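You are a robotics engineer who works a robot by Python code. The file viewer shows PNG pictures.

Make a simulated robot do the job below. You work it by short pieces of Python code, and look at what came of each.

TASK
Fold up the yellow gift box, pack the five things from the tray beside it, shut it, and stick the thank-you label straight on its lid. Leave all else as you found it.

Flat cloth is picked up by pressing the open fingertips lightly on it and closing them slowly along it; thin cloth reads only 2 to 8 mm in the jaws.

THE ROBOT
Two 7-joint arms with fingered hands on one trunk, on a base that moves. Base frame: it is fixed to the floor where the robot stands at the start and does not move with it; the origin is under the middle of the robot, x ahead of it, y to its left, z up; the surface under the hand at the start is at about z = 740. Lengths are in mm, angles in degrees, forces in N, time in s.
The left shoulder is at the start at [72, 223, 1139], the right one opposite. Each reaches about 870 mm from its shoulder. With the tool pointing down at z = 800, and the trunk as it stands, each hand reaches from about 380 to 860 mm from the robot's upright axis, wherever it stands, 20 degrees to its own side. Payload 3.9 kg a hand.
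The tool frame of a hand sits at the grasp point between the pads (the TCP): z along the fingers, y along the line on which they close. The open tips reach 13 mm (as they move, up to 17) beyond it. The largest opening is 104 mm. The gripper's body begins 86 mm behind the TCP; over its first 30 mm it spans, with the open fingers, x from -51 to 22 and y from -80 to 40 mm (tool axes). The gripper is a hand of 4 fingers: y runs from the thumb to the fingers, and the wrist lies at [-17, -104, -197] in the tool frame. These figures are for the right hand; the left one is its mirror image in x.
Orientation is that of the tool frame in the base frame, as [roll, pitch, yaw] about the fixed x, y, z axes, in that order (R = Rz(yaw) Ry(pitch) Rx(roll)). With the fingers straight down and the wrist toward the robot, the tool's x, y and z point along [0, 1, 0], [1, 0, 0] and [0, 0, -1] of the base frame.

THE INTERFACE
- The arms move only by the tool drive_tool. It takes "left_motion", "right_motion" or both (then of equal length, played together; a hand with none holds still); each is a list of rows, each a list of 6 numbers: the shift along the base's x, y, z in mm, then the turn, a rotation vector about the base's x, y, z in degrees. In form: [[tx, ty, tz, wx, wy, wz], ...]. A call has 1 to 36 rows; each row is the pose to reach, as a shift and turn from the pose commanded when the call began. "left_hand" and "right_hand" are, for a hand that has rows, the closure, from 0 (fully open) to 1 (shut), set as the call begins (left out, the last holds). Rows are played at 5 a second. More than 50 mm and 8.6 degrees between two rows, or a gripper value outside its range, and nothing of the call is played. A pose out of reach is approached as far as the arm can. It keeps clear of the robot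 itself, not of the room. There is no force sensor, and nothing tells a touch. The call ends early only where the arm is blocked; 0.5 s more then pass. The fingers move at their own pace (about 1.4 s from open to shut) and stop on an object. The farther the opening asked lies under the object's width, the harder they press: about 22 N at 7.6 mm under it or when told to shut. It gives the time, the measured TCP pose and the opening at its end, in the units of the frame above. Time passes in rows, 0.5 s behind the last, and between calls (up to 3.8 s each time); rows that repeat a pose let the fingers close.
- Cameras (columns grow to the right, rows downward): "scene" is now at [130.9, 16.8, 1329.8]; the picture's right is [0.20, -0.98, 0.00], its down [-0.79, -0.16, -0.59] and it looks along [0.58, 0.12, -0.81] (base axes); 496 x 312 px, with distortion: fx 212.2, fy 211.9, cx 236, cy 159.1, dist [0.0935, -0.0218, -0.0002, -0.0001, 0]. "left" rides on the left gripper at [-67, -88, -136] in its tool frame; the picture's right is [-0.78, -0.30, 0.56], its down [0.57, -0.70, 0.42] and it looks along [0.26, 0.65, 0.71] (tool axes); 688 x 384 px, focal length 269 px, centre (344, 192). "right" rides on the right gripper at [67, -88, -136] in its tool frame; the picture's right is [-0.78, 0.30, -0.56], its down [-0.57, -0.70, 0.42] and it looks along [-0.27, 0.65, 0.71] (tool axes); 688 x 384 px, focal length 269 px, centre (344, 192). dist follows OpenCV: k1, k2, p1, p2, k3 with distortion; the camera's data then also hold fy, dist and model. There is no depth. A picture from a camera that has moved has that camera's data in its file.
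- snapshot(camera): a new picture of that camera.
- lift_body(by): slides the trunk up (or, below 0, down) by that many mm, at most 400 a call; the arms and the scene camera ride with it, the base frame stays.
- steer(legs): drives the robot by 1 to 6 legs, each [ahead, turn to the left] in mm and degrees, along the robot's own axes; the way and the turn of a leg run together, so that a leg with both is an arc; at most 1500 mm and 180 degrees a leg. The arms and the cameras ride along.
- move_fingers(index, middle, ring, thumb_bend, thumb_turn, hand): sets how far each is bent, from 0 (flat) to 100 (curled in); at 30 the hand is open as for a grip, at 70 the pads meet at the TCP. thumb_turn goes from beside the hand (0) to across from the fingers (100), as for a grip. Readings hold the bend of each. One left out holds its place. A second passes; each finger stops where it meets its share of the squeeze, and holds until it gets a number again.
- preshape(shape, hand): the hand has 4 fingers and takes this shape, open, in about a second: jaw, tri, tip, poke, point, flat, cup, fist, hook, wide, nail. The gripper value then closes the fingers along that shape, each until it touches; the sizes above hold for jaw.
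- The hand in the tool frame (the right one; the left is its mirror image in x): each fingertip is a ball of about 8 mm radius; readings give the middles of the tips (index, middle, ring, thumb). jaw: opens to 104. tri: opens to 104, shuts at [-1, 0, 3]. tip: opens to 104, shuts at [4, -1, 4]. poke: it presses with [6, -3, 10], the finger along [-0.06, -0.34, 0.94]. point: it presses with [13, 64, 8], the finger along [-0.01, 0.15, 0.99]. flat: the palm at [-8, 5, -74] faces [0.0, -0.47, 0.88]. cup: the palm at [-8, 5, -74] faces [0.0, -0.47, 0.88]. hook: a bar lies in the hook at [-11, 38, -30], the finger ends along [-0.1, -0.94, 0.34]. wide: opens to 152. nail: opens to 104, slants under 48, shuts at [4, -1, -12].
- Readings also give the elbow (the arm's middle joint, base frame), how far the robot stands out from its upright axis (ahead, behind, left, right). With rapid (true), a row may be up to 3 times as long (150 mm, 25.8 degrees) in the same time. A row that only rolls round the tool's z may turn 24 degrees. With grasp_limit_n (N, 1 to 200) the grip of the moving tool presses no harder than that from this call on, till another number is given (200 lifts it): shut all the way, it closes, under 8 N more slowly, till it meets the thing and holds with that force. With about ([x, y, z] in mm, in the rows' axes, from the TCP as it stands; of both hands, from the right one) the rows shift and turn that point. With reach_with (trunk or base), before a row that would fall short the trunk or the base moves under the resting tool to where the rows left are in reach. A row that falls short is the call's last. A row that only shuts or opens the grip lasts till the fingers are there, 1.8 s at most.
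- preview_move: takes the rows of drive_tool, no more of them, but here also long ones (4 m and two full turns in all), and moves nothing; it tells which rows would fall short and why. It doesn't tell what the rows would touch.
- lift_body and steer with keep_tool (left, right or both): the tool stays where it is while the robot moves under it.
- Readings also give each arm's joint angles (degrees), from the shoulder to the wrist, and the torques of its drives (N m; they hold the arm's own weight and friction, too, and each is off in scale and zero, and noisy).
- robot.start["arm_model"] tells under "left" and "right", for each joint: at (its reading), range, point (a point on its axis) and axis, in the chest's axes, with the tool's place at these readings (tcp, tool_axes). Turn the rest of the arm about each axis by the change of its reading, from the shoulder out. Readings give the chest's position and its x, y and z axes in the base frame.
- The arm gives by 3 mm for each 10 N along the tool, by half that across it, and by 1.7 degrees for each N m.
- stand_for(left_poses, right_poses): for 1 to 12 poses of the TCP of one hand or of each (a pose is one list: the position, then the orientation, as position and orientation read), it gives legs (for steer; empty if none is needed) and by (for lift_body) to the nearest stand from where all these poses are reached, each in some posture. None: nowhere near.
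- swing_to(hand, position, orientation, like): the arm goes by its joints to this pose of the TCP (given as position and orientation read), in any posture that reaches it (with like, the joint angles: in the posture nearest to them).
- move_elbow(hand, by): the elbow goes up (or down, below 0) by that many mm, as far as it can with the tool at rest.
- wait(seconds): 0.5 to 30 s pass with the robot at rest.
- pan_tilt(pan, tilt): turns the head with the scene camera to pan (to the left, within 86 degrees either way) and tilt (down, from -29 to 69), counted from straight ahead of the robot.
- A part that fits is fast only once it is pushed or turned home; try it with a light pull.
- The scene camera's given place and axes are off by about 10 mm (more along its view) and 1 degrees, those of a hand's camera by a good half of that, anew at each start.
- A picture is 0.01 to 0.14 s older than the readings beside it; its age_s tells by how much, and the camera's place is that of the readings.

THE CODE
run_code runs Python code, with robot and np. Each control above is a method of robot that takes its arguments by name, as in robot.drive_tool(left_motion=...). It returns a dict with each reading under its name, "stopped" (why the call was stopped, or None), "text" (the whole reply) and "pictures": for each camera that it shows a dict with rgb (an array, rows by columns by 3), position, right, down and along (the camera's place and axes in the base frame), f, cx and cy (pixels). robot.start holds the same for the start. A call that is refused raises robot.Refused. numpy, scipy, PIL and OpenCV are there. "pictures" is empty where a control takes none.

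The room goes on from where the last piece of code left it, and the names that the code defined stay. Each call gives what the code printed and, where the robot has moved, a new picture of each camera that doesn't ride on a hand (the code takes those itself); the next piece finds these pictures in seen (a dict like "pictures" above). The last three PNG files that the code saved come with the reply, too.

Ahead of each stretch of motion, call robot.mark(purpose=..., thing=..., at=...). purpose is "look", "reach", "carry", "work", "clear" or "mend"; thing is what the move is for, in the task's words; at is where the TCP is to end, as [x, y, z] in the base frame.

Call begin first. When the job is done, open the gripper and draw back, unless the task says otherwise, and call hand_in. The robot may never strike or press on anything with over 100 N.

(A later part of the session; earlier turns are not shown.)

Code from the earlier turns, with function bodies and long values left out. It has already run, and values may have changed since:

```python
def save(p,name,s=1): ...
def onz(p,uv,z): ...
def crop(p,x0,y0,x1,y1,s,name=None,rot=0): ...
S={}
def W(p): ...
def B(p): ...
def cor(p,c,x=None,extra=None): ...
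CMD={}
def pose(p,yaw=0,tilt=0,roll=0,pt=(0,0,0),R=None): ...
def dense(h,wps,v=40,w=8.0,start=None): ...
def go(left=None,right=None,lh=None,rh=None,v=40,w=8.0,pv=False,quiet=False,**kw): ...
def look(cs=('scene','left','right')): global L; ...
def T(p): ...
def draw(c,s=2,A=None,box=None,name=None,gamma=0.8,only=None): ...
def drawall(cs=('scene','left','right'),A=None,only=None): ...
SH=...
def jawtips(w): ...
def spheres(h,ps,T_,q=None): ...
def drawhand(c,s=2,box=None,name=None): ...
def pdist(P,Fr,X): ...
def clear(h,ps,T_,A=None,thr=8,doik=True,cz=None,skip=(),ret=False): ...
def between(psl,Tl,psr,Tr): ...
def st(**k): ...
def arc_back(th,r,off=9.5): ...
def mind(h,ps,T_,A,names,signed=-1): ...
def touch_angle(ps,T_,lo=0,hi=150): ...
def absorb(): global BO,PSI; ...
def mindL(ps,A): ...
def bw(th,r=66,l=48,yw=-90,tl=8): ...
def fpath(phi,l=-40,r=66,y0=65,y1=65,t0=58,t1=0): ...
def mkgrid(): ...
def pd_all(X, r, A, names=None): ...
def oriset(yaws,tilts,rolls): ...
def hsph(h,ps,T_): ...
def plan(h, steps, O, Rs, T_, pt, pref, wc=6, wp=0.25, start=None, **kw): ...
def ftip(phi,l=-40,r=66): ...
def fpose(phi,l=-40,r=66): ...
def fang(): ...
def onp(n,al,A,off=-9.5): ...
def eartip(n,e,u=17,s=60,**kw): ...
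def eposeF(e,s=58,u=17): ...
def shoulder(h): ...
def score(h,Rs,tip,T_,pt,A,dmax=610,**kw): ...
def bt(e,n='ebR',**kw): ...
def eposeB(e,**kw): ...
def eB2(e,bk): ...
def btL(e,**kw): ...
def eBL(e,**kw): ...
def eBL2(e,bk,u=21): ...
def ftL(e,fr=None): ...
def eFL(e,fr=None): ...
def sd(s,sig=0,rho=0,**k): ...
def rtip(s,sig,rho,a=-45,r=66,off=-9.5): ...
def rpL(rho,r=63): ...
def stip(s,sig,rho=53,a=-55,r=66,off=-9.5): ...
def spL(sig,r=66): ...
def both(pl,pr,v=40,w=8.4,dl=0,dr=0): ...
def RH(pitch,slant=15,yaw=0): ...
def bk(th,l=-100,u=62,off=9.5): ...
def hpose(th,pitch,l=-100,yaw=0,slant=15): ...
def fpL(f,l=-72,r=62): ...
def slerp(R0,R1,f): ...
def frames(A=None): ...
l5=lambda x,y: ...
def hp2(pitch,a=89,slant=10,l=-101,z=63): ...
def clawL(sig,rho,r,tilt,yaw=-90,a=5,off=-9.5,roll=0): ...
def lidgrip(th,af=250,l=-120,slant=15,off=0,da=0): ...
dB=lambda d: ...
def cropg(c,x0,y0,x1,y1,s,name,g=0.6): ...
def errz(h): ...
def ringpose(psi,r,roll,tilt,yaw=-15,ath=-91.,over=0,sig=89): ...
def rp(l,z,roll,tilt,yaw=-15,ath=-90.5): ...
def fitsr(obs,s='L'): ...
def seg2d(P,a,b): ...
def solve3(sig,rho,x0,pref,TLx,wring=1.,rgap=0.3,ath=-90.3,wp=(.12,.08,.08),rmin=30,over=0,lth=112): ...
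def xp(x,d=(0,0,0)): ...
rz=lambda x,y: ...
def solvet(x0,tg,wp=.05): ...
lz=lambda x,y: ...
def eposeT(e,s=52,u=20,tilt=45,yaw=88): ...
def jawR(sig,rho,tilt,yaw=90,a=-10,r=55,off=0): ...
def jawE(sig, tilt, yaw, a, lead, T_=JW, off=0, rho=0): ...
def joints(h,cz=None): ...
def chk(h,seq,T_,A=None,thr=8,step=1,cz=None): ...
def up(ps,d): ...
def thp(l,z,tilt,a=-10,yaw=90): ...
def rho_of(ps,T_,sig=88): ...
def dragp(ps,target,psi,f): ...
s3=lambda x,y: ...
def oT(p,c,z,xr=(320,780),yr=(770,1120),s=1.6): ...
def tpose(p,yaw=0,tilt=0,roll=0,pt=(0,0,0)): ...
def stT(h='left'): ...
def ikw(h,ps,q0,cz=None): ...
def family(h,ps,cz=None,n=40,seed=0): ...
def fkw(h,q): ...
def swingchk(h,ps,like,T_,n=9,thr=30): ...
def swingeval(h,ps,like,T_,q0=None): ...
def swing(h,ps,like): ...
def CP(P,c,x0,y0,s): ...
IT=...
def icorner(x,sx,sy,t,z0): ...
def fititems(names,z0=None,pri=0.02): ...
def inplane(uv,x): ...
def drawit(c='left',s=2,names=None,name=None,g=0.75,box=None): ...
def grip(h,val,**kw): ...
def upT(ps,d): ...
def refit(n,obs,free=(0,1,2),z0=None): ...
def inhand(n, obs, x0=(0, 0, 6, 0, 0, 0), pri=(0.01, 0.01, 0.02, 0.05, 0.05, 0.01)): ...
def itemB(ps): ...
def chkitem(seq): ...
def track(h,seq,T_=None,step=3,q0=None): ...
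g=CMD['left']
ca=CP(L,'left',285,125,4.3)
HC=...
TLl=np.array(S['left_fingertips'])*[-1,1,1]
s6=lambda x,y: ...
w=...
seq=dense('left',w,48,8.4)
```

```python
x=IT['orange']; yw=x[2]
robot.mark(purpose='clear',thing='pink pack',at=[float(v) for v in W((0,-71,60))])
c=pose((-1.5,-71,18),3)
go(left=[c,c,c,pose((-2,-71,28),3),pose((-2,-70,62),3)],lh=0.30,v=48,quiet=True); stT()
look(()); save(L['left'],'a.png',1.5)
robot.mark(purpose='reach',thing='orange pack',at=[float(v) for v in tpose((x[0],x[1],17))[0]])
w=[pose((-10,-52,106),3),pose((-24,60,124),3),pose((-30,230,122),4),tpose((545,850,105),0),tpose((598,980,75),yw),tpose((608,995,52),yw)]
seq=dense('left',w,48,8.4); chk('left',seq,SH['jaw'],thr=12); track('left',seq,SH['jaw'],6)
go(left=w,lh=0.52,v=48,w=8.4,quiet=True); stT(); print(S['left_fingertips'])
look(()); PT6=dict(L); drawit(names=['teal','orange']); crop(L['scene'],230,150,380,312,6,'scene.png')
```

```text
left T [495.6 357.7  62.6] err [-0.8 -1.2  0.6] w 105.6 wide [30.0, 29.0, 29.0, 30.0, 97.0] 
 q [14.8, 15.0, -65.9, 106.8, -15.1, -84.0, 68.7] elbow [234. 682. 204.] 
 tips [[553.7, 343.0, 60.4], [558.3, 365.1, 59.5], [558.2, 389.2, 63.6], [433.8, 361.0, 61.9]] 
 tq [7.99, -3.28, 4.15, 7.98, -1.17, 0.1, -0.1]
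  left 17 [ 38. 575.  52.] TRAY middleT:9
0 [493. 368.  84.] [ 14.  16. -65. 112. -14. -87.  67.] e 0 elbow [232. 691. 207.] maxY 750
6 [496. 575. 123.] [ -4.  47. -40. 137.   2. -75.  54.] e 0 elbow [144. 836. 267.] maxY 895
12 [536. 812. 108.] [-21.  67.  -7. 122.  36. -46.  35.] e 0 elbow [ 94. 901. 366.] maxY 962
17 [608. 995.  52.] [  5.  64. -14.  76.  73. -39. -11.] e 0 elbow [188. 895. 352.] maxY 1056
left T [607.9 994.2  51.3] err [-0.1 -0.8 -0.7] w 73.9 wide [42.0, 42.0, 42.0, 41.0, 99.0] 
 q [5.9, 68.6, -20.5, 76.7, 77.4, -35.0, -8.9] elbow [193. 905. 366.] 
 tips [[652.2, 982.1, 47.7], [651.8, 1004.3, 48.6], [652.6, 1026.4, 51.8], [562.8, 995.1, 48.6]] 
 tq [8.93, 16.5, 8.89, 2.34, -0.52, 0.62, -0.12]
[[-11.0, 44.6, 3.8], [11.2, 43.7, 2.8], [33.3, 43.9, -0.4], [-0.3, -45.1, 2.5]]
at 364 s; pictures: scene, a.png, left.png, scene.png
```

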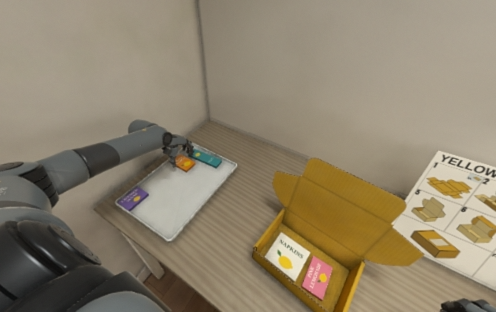

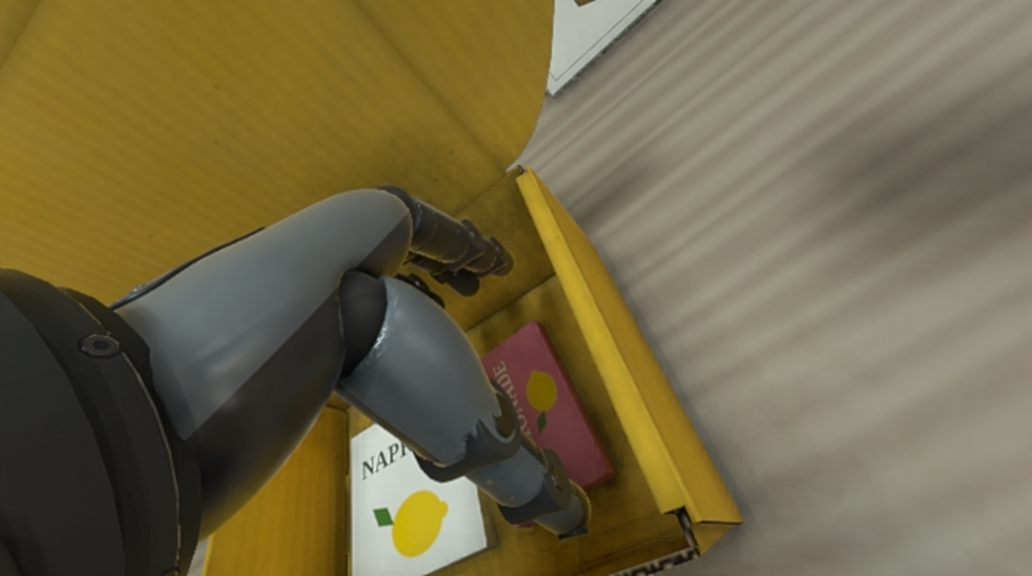

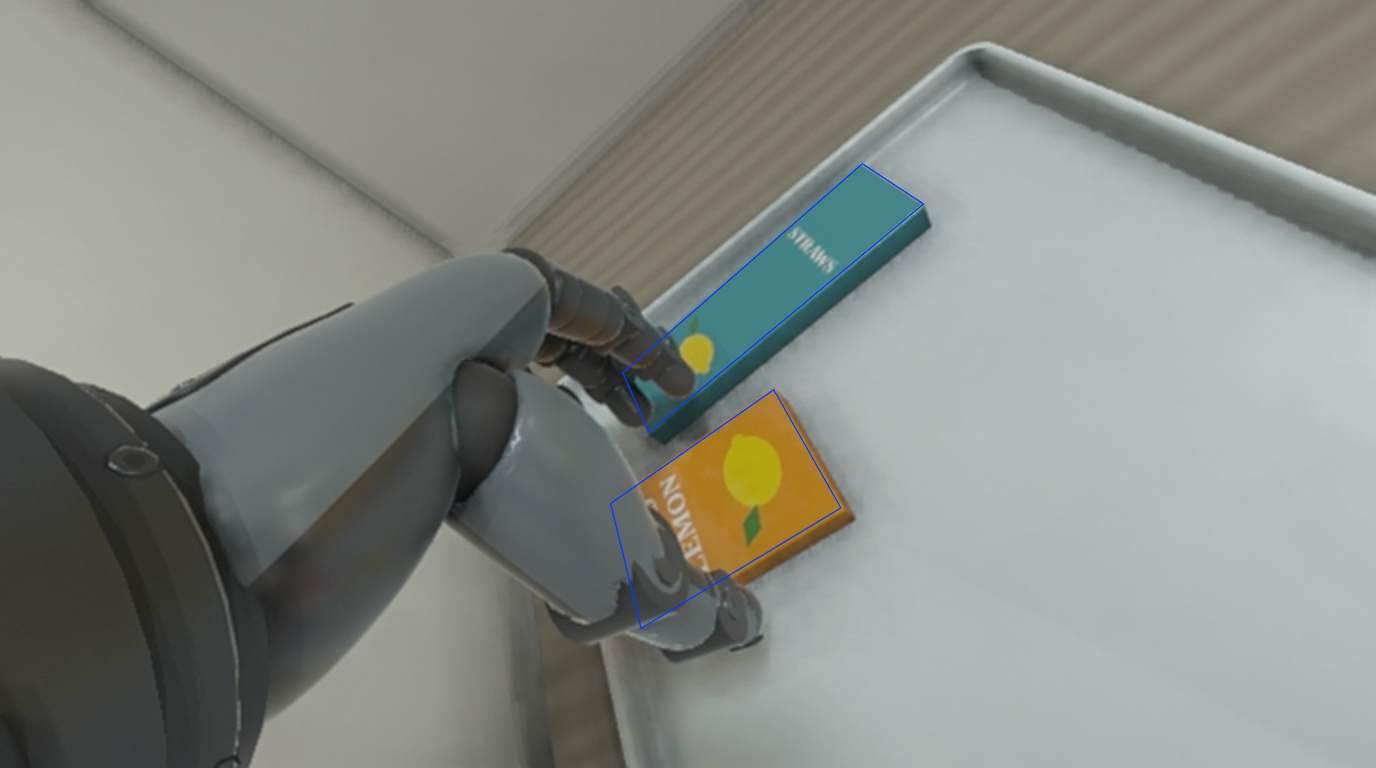

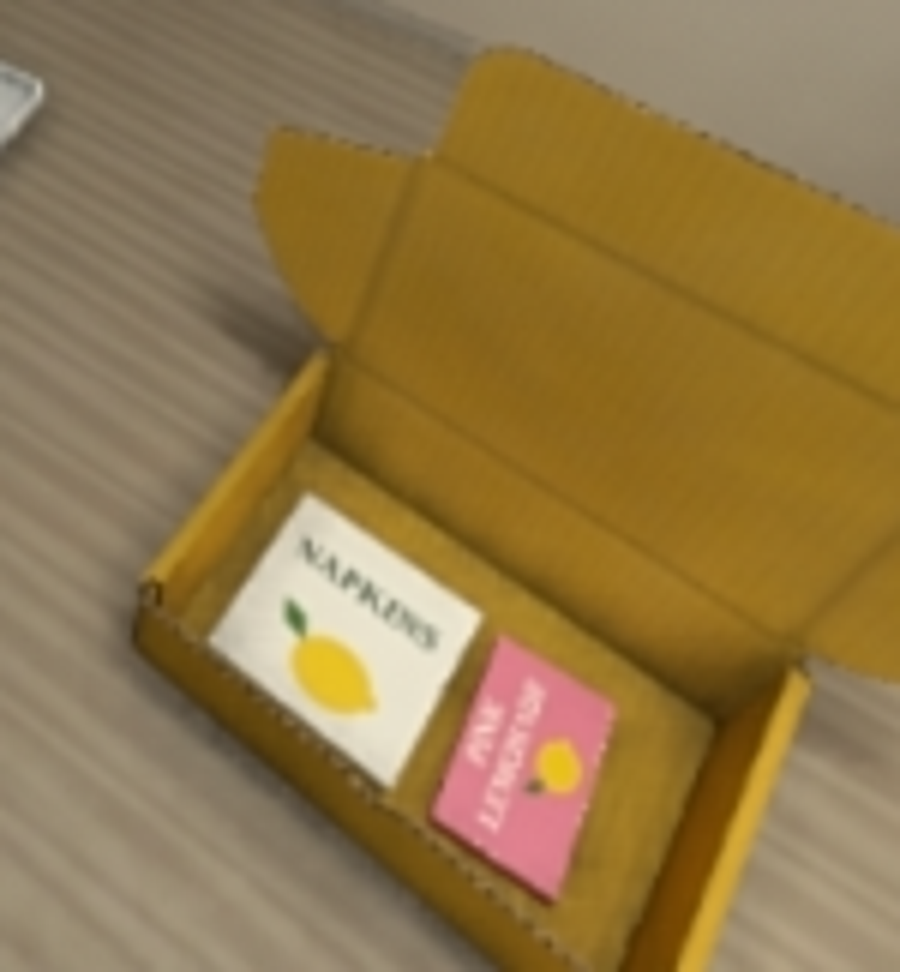

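```python
q=cor(PT6['left'],'left')
for z in(756,758,760): print(z,'back rim outer',T(onz(q,np.array([[650,303],[800,181],[955,55]])/2,z))[:,:2].round(1).tolist())
print('floor line',T(onz(q,np.array([[885,157],[968,83]])/2,745))[:,:2].round(1).tolist())
cropg('left',310,10,500,230,5,'a.png',0.7)
g=tpose((609.4,996,18.6),-1.3,0)
robot.mark(purpose='reach',thing='orange pack',at=[float(v) for v in g[0]])
go(left=[(*upT(g,(0,0,16)),20),(*g,8)],quiet=True); stT()
grip('left',1.0); stT()
```

```text
756 back rim outer [[736.6, 988.4], [734.9, 891.4], [733.4, 807.5]]
758 back rim outer [[734.0, 987.7], [732.4, 891.8], [730.9, 808.9]]
760 back rim outer [[731.5, 987.0], [729.9, 892.2], [728.4, 810.2]]
floor line [[721.9, 855.2], [725.7, 808.9]]
left T [609.9 995.8  17.8] err [ 0.5 -0.2 -0.8] w 73.9 wide [42.0, 42.0, 42.0, 41.0, 99.0] 
 q [8.6, 64.1, -22.5, 70.7, 77.3, -33.4, -13.1] elbow [200. 889. 349.] 
 tips [[654.3, 983.8, 14.1], [653.9, 1006.0, 15.2], [654.6, 1028.1, 18.4], [564.8, 996.5, 15.1]] 
 tq [8.93, 15.91, 8.32, 3.18, -0.48, 0.5, -0.09]
left T [609.9 995.7  17.9] err [ 0.5 -0.3 -0.7] w 58.0 wide [49.0, 50.0, 50.0, 46.0, 100.0] 
 q [8.6, 64.1, -22.5, 70.8, 77.2, -33.4, -13.0] elbow [200. 889. 349.] 
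 tips [[644.8, 985.2, 13.4], [643.3, 1006.0, 14.4], [645.9, 1027.5, 16.9], [572.2, 995.8, 14.8]] 
 tq [9.7, 15.82, 8.42, 2.45, -0.53, 0.44, -0.09]
at 366 s; pictures: scene, a.png
```

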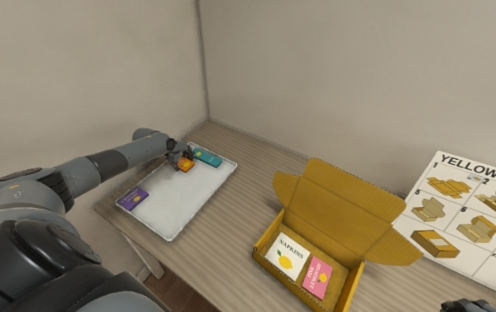

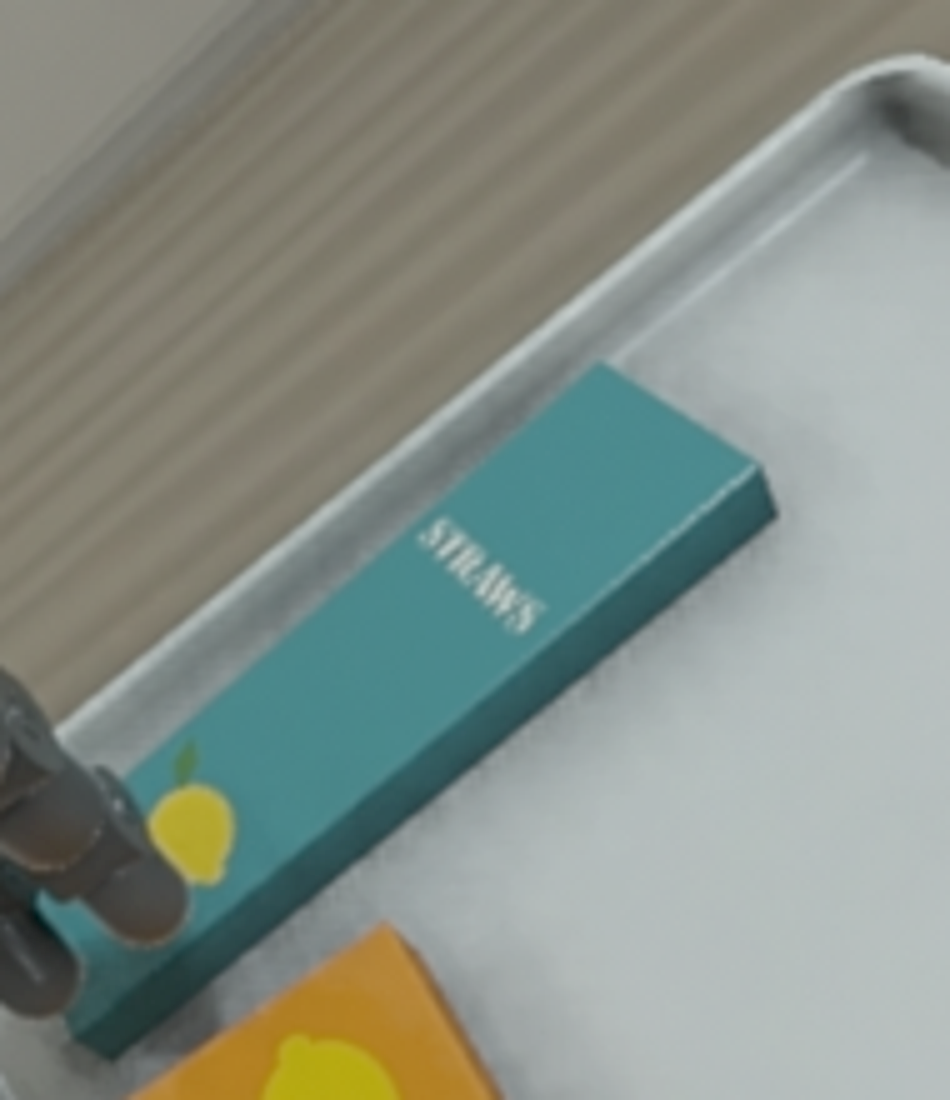

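```python
g=CMD['left']
robot.mark(purpose='carry',thing='orange pack',at=[float(v) for v in W((0,-50,28))])
go(left=[upT(g,(0,0,2)),upT(g,(-1,0,6)),upT(g,(-2,-1,14)),upT(g,(-6,-5,30)),upT(g,(-14,-20,54))],v=40,quiet=True); stT(); print(S['left_fingertips'])
qs=cor(PT6['scene'],'scene')
print('pink',B(onz(qs,np.array([[498,635],[616,706],[553,895],[430,815]])/6+[230,150],754)).round().tolist())
print('napk',B(onz(qs,np.array([[309,490],[484,615],[393,786],[208,640]])/6+[230,150],751)).round().tolist())
look(()); drawit(names=['teal']); cropg('left',285,125,475,384,4.3,'a.png',0.55)
```

```text
left T [594.8 975.5  72.6] err [-0.6 -0.5  0. ] w 48.2 wide [51.0, 51.0, 52.0, 52.0, 100.0] 
 q [-0.4, 72.7, -17.7, 86.3, 72.8, -34.7, 0.3] elbow [167. 910. 387.] 
 tips [[626.5, 964.7, 69.2], [627.2, 985.8, 68.3], [627.6, 1007.0, 72.3], [560.4, 975.7, 69.6]] 
 tq [8.43, 15.69, 9.91, 2.44, -0.52, 0.52, -0.06]
[[-10.0, 31.9, 3.4], [11.1, 32.1, 4.3], [32.3, 32.0, 0.3], [-0.5, -34.4, 3.0]]
pink [[39.0, -14.0, 15.0], [45.0, -70.0, 15.0], [-47.0, -77.0, 15.0], [-55.0, -24.0, 15.0]]
napk [[45.0, 96.0, 12.0], [45.0, -5.0, 12.0], [-54.0, -6.0, 12.0], [-56.0, 95.0, 12.0]]
at 368 s; pictures: scene, left.png, a.png
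```

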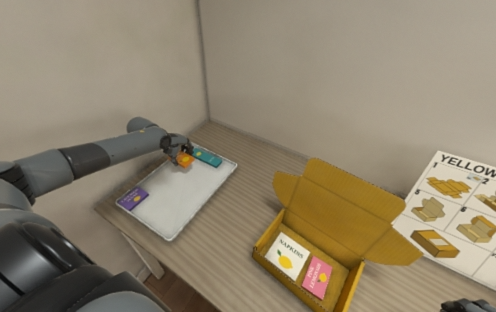

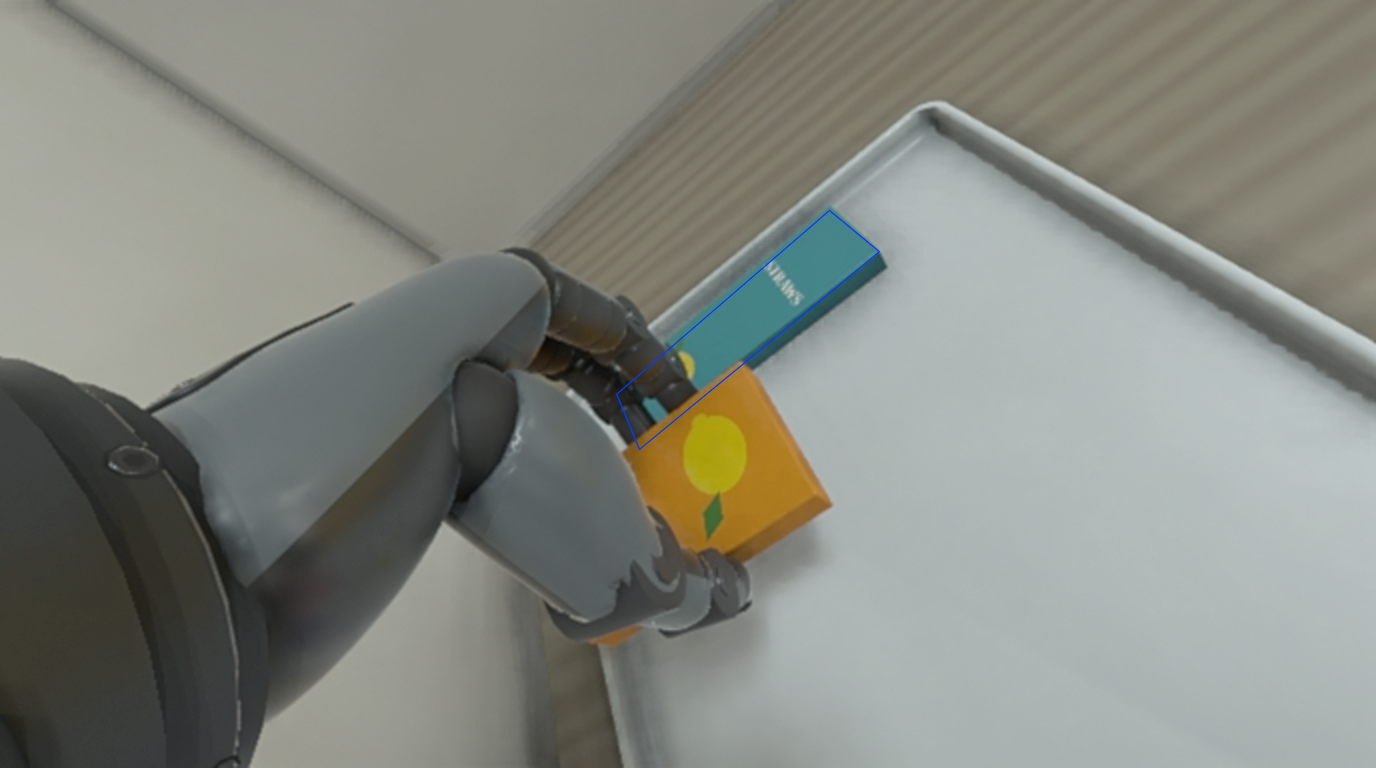

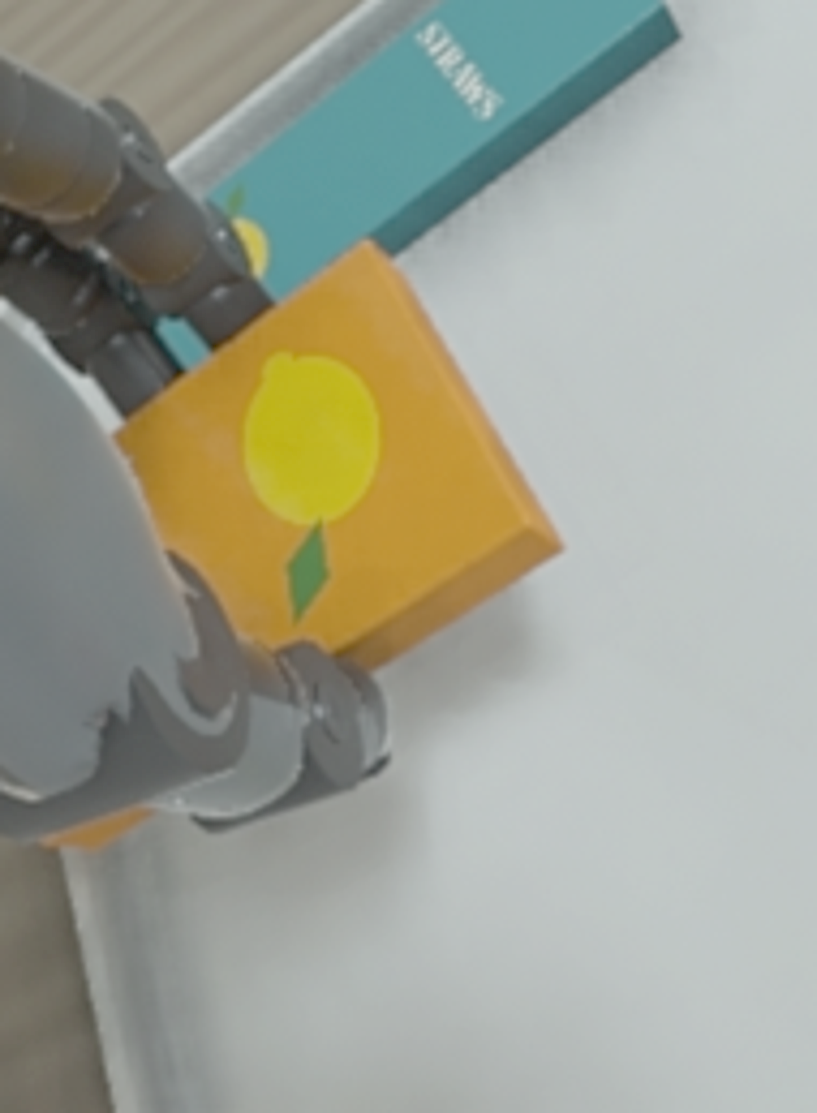

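```python
ca=CP(L,'left',285,125,4.3)
HC=inhand('orange',[(ca(366,238),1,-1,1),(ca(405,278),1,-1,0),(ca(527,527),-1,-1,1),(ca(566,547),-1,-1,0),(ca(42,845),-1,1,1),(ca(100,851),-1,1,0)],x0=(5,-1,0,0,0,0)); print(HC.round(1))
TLl=np.array(S['left_fingertips'])*[-1,1,1]
cen=HC[4:].mean(0); end=pose((-4-cen[1],-49-cen[0],15.3+cen[2]),0); e=B(end[0])
w=[tpose((545,850,110),-2),pose((-26,230,124),2),pose((-14,70,124),0),pose((-6,e[1]+22,112),0),(*pose((e[0],e[1]+3,84),0),45),(*pose((e[0],e[1],e[2]+14),0),42),(*end,7)]
seq=dense('left',w,48,8.4); print(len(seq),e); chk('left',seq[:-3],TLl,thr=10); chkitem(seq); print(itemB(seq[-1]).round())
robot.mark(purpose='carry',thing='orange pack',at=[float(v) for v in end[0]])
go(left=w,v=48,w=8.4,quiet=True); stT(); print(errz('left'))
```

```text
orange in tool [ 4.4 -1.9 -0.3 -2.2  2.   1.1] [ 1.1  1.1 -0.3 -1.6  0.2 -0.3 -1.   0.2  1.2  0.3 -1.1  0.3]
[[ 49.9  25.5   2.5]
 [-40.1  27.3  -1. ]
 [-41.1 -29.3  -3. ]
 [ 48.8 -31.1   0.4]
 [ 49.4  25.1  13.2]
 [-40.5  26.9   9.7]
 [-41.5 -29.7   7.7]
 [ 48.4 -31.5  11.2]]
20 [ -1.71002594 -52.96564172  25.75635445]
item clearance (np.float64(17.9), 'roR', 17)
[[ 24.  -3.  23.]
 [ 26. -93.  27.]
 [-31. -94.  29.]
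 [-33.  -4.  25.]
 [ 23.  -4.  13.]
 [ 25. -93.  16.]
 [-31. -94.  18.]
 [-33.  -5.  15.]]
left T [498.5 376.   28.7] err [-0.1  0.2  2.9] w 47.7 wide [51.0, 51.0, 52.0, 53.0, 100.0] 
 q [14.8, 20.6, -67.4, 105.4, -13.4, -76.3, 69.6] elbow [232. 713. 212.] 
 tips [[529.1, 362.4, 25.5], [531.7, 383.3, 24.5], [534.0, 404.4, 28.4], [464.3, 379.5, 25.5]] 
 tq [4.94, 0.25, 3.01, 5.97, -0.12, -0.08, -0.2]
[-0.08375313  0.16368162  2.94364555]
at 372 s; pictures: scene
```

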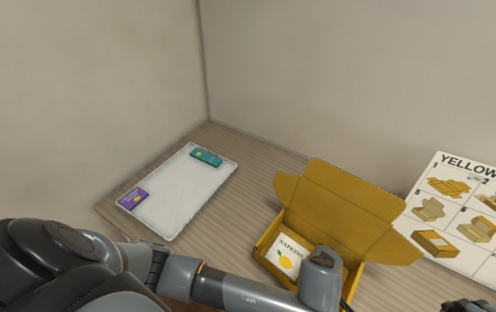

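```python
robot.mark(purpose='clear',thing='orange pack',at=[float(v) for v in W((-2,-53,64))])
c=pose((-2,-53,29),0)
go(left=[c,c,pose((-2,-53,36),0),pose((-3,-52,68),0)],lh=0.53,v=48,quiet=True)
robot.mark(purpose='reach',thing='purple pack',at=[float(v) for v in tpose((386,1011,26))[0]])
w=[pose((-8,-38,106),3),pose((-24,70,122),14),tpose((462,680,120),32),tpose((415,880,105),70),tpose((390,985,78),88),tpose((386,1008,52),89.5)]
seq=dense('left',w,48,8.4); chk('left',seq,jawtips(72),thr=9); track('left',seq,jawtips(72),6)
go(left=w,v=48,w=8.4,quiet=True); stT(); print(S['left_fingertips'])
look(()); PT7=dict(L); drawit(names=['purple']); crop(L['scene'],230,150,380,312,6,'scene.png'); cropg('left',270,125,440,330,5,'a.png',0.55)
```

```text
left 16 [-184.  563.   52.] TRAY indexT:9
0 [494. 391. 106.] [ 15.  21. -63. 118. -11. -90.  65.] e 0 elbow [236. 711. 212.] maxY 770
6 [469. 635. 120.] [-12.  43. -36. 138. -11. -89.  74.] e 0 elbow [104. 822. 257.] maxY 881
12 [415. 880. 105.] [-31.  40.  -1. 130.  -1. -88.  86.] e 0 elbow [ 18. 815. 283.] maxY 948
16 [ 386. 1008.   52.] [-28.  39.   9. 109.   3. -82.  91.] e 0 elbow [ 33. 815. 275.] maxY 1070
left T [ 386.9 1009.    52.6] err [0.9 1.  0.6] w 71.8 wide [42.0, 43.0, 43.0, 42.0, 99.0] 
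 q [-28.8, 41.3, 7.7, 108.8, 5.2, -81.6, 93.1] elbow [ 33. 825. 284.] 
 tips [[398.0, 1051.4, 48.8], [376.8, 1052.5, 48.7], [354.2, 1052.5, 51.5], [387.0, 964.9, 49.6]] 
 tq [1.15, 10.41, 7.05, 6.09, -1.34, -0.14, -0.09]
[[-10.6, 42.5, 3.7], [10.6, 43.4, 3.7], [33.2, 43.1, 0.9], [-0.5, -44.1, 3.2]]
at 377 s; pictures: scene, left.png, scene.png, a.png
```

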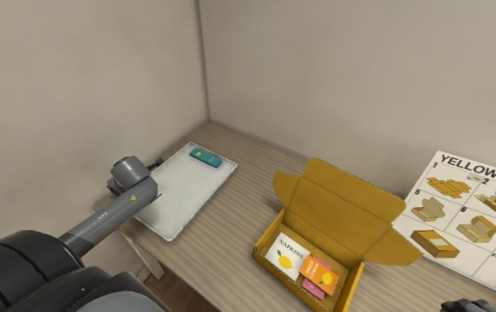

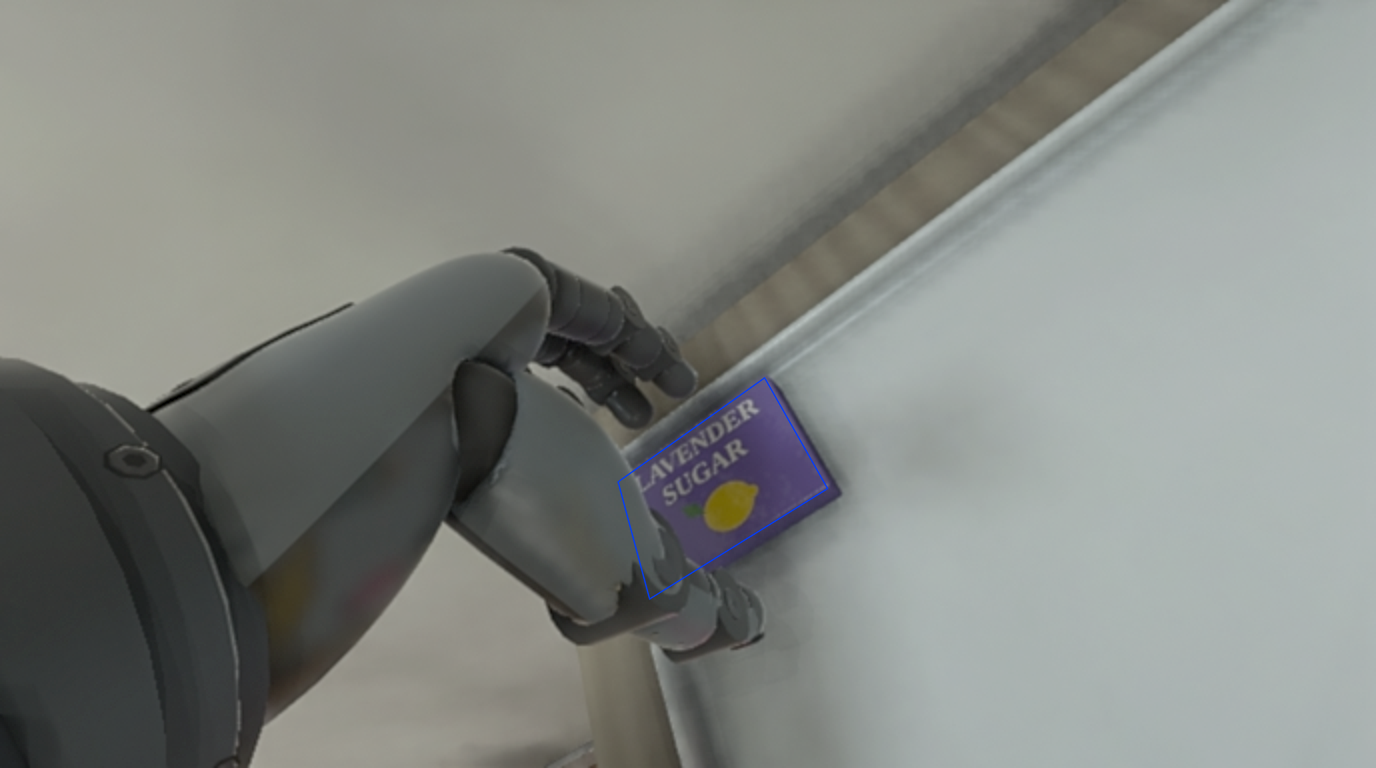

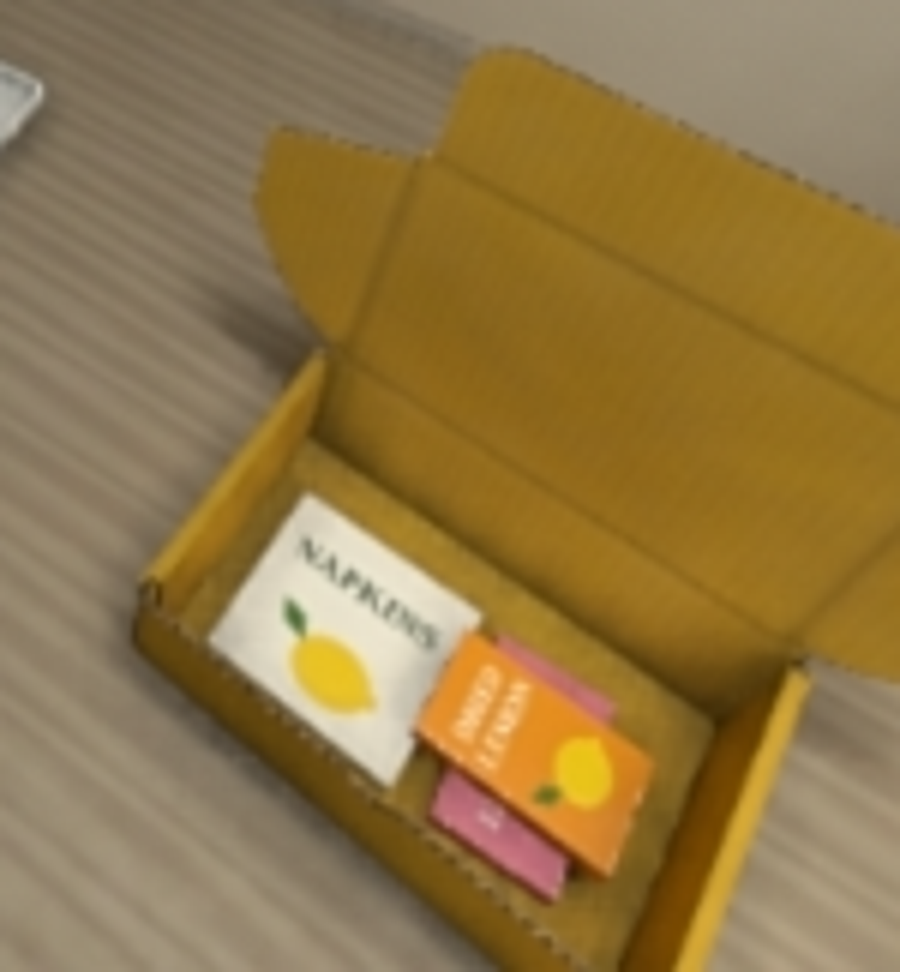

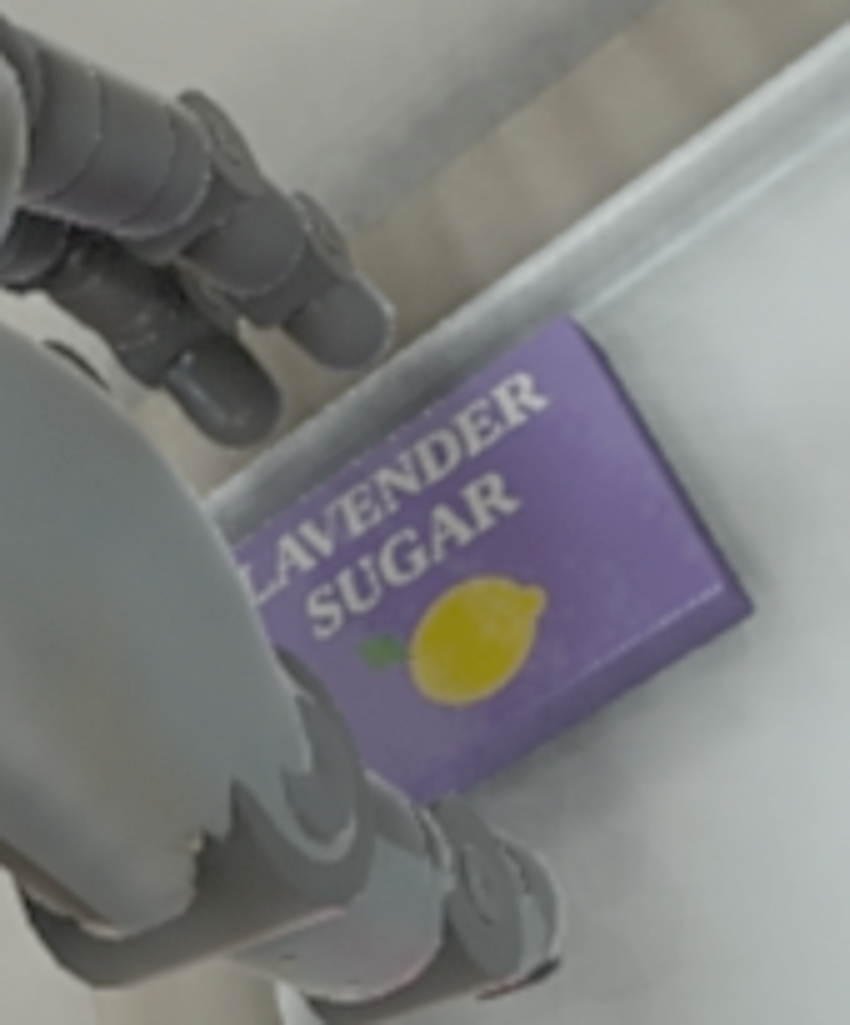

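```python
P=lambda x,y,z: tpose((x,y,z),89.5)
robot.mark(purpose='work',thing='purple pack, out of the tray corner',at=[float(v) for v in P(391,992,25.5)[0]])
go(left=[P(385.5,1012.3,36),(*P(385.5,1012.3,25.3),6),(*P(391,992,25),7)],v=20,quiet=True); stT()
look(()); drawit(names=['purple']); cropg('left',270,125,440,330,5,'a.png',0.55)
```

```text
left T [390.5 991.8  25.9] err [-0.5 -0.2  0.9] w 71.1 wide [43.0, 42.0, 43.0, 42.0, 99.0] 
 q [-27.4, 39.5, 3.4, 106.4, 1.8, -80.2, 96.1] elbow [ 35. 818. 277.] 
 tips [[401.6, 1034.2, 22.1], [380.7, 1036.0, 21.8], [357.8, 1035.3, 24.9], [390.4, 947.7, 22.8]] 
 tq [2.37, 9.79, 7.1, 6.21, -1.14, -0.19, -0.11]
at 379 s; pictures: scene, left.png, a.png
```

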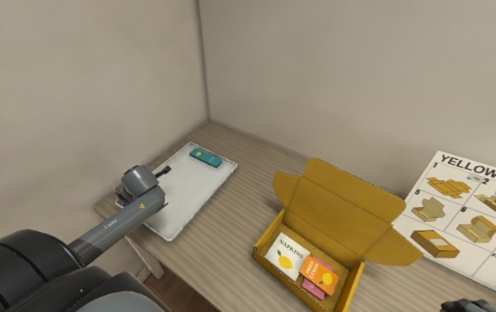

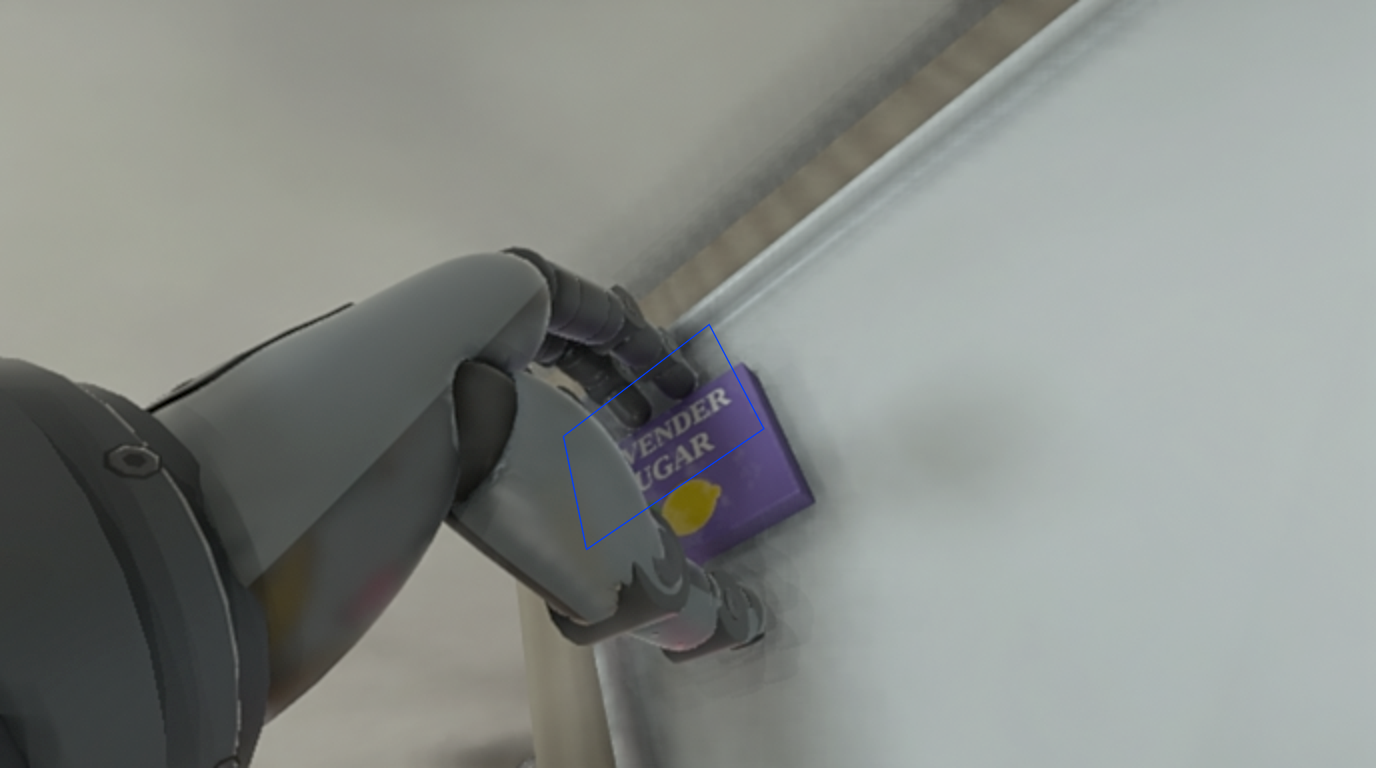

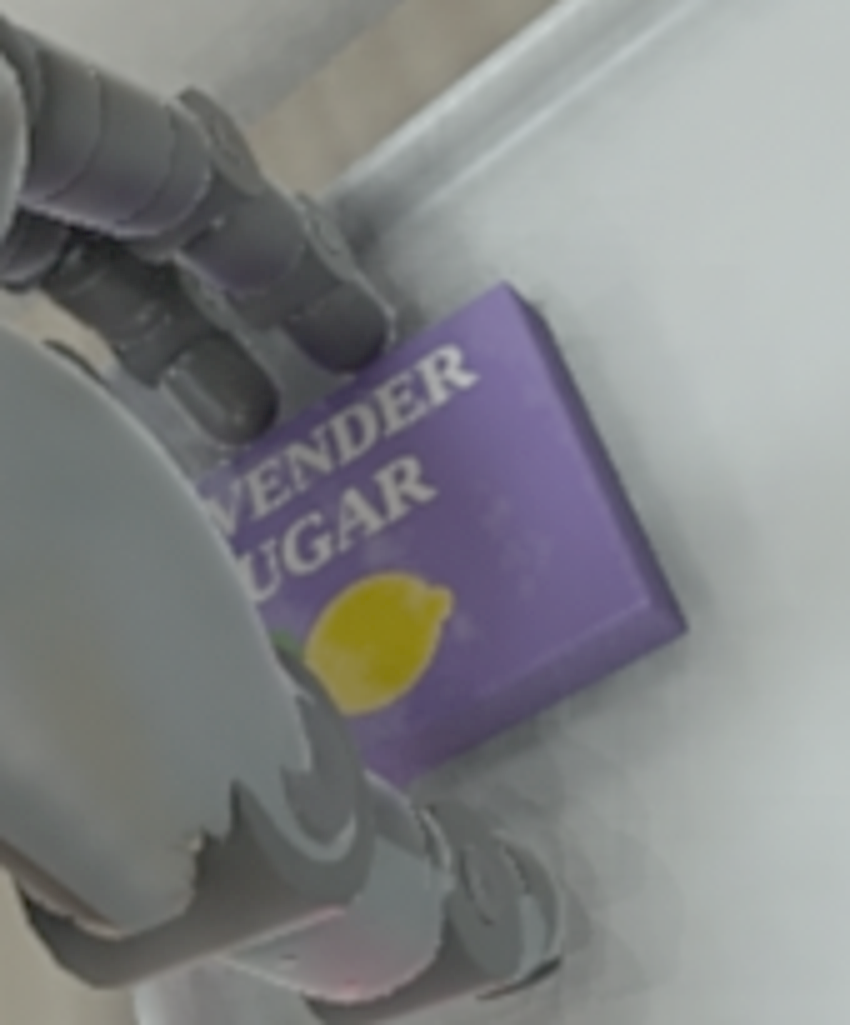

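```python
ca=CP(L,'left',270,125,5)
refit('purple',[(ca(505,282),1,1,1),(ca(540,310),1,1,0),(ca(648,600),1,-1,1),(ca(688,629),1,-1,0)])
x=IT['purple']; yw=90+x[2]; cy=x[1]+4.5
print(cy)
g=tpose((390.5,cy-0.3,17.6),yw)
robot.mark(purpose='reach',thing='purple pack',at=[float(v) for v in g[0]])
go(left=[upT(g,(0,0,7)),g],v=20,quiet=True); stT()
grip('left',1.0); stT()
```

```text
purple [ 385.8 1001.    -4.    82.7   56.    12.3] [-0.3 -0.8  0.2  0.7  0.2  0.3 -0.2 -0.3]
1005.5277440633686
left T [ 390.8 1005.    19.2] err [ 0.3 -0.2  1.6] w 71.1 wide [43.0, 43.0, 43.0, 42.0, 99.0] 
 q [-27.9, 40.5, 3.9, 104.2, 2.6, -75.8, 93.6] elbow [ 33. 823. 281.] 
 tips [[404.1, 1046.7, 15.5], [382.9, 1049.1, 15.1], [360.4, 1050.2, 18.1], [388.5, 961.0, 16.1]] 
 tq [1.32, 9.72, 6.64, 5.83, -1.07, -0.04, -0.04]
left T [ 390.8 1004.9   19.3] err [ 0.3 -0.3  1.7] w 53.7 wide [51.0, 52.0, 53.0, 47.0, 99.0] 
 q [-28.0, 40.5, 3.9, 104.3, 2.6, -75.7, 93.6] elbow [ 33. 823. 281.] 
 tips [[403.3, 1036.6, 15.3], [382.0, 1037.7, 16.1], [360.0, 1036.5, 19.5], [388.9, 965.9, 16.5]] 
 tq [0.51, 9.64, 6.21, 5.28, -0.89, -0.1, -0.08]
at 381 s; pictures: scene
```

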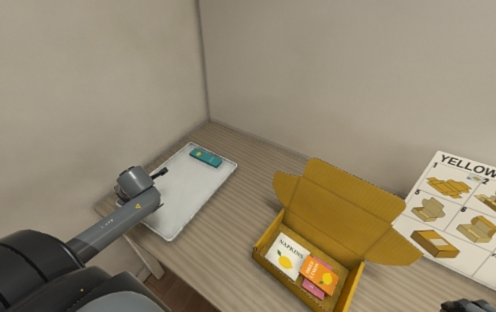

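```python
g=CMD['left']
robot.mark(purpose='carry',thing='purple pack',at=[float(v) for v in W((0,44,25))])
go(left=[upT(g,(0,0,3)),upT(g,(1,0,7)),upT(g,(2,-2,15)),upT(g,(5,-8,31)),upT(g,(10,-26,55))],v=40,quiet=True); stT(); print(S['left_fingertips'])
qs=cor(PT7['scene'],'scene')
print('orange',B(onz(qs,np.array([[470,630],[655,764],[612,872],[417,733]])/6+[230,150],767)).round().tolist())
look(()); cropg('left',285,125,475,384,4.3,'a.png',0.55)
```

```text
left T [400.9 980.8  73.7] err [0.4 1.6 1.1] w 46.3 wide [53.0, 53.0, 53.0, 52.0, 100.0] 
 q [-28.7, 41.8, 6.3, 114.5, 4.8, -85.4, 92.7] elbow [ 33. 827. 284.] 
 tips [[411.8, 1011.0, 68.9], [391.6, 1011.6, 69.6], [370.1, 1012.3, 73.8], [398.1, 943.8, 70.6]] 
 tq [2.54, 10.93, 7.82, 6.03, -1.27, -0.09, -0.16]
[[-8.9, 30.9, 4.7], [11.3, 30.2, 3.9], [32.8, 29.5, -0.4], [0.4, -37.1, 3.2]]
orange [[25.0, -3.0, 28.0], [26.0, -91.0, 28.0], [-28.0, -92.0, 28.0], [-33.0, -4.0, 28.0]]
at 383 s; pictures: scene, a.png
```

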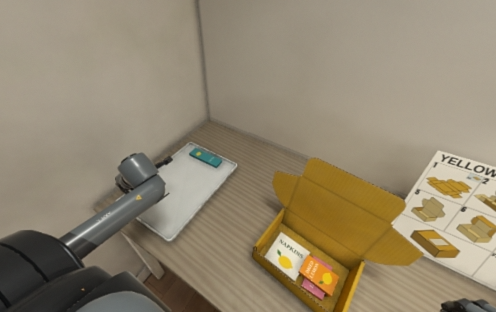

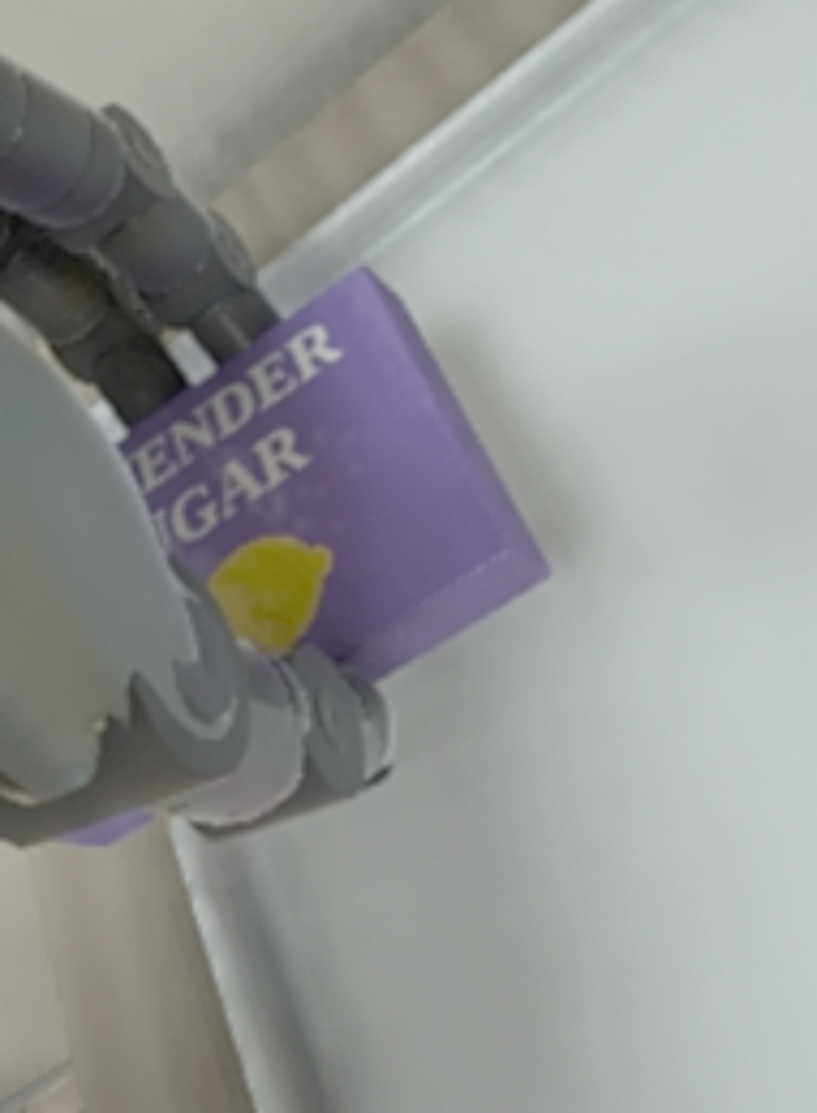

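```python
ca=CP(L,'left',285,125,4.3); IT['H']=[0,0,0,56,82.7,12.3]
HC=inhand('H',[(ca(363,264),1,-1,1),(ca(404,300),1,-1,0),(ca(512,550),-1,-1,1),(ca(552,573),-1,-1,0),(ca(105,847),-1,1,0)],x0=(5,-3,0,0,0,0)); del IT['H']; print(HC.round(1))
TLl=np.array(S['left_fingertips'])*[-1,1,1]
cen=HC[4:].mean(0); end=pose((-4-cen[1],48-cen[0],13.5+max(cen[2],11.5)),0); e=B(end[0])
w=[tpose((425,860,112),66),tpose((462,700,124),34),pose((-18,140,124),10),pose((-6,e[1]+18,112),2),(*pose((e[0],e[1]+3,84),0),45),(*pose((e[0],e[1],e[2]+14),0),42),(*end,7)]
seq=dense('left',w,48,8.4); print(len(seq),e); chk('left',seq[:-3],TLl,thr=10); chkitem(seq); print(itemB(seq[-1]).round())
robot.mark(purpose='carry',thing='purple pack',at=[float(v) for v in end[0]])
go(left=w,v=48,w=8.4,quiet=True); stT(); print(errz('left'))
```

```text
H in tool [ 5.3 -4.5  0.5  0.   3.1  0.5] [ 0.6  0.1 -0.5 -0.4  0.2 -0.4 -0.5  0.5  0.2  0.2]
[[ 46.9  23.1   2. ]
 [-35.8  23.8   2. ]
 [-36.3 -32.1  -1. ]
 [ 46.4 -32.9  -1.1]
 [ 46.9  22.4  14.2]
 [-35.8  23.1  14.3]
 [-36.3 -32.8  11.3]
 [ 46.4 -33.5  11.2]]
18 [ 1.18572477 42.7388394  26.26529701]
item clearance (np.float64(14.1), 'brL', 12)
[[ 24.  90.  24.]
 [ 25.   7.  24.]
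 [-31.   6.  27.]
 [-32.  89.  27.]
 [ 24.  90.  12.]
 [ 24.   7.  12.]
 [-32.   6.  15.]
 [-32.  89.  15.]]
left T [513.1 469.3  30.1] err [ 1.  -1.3  3.8] w 45.7 wide [53.0, 53.0, 53.0, 54.0, 99.0] 
 q [8.2, 33.3, -58.7, 113.8, -9.3, -69.3, 63.6] elbow [201. 777. 228.] 
 tips [[542.9, 457.1, 25.6], [544.4, 477.3, 26.4], [546.0, 498.7, 30.7], [476.4, 472.7, 26.8]] 
 tq [5.11, 2.16, 3.52, 6.2, -0.26, 0.04, -0.12]
[ 1.08911891 -1.16677601  3.83470299]
at 387 s; pictures: scene
```

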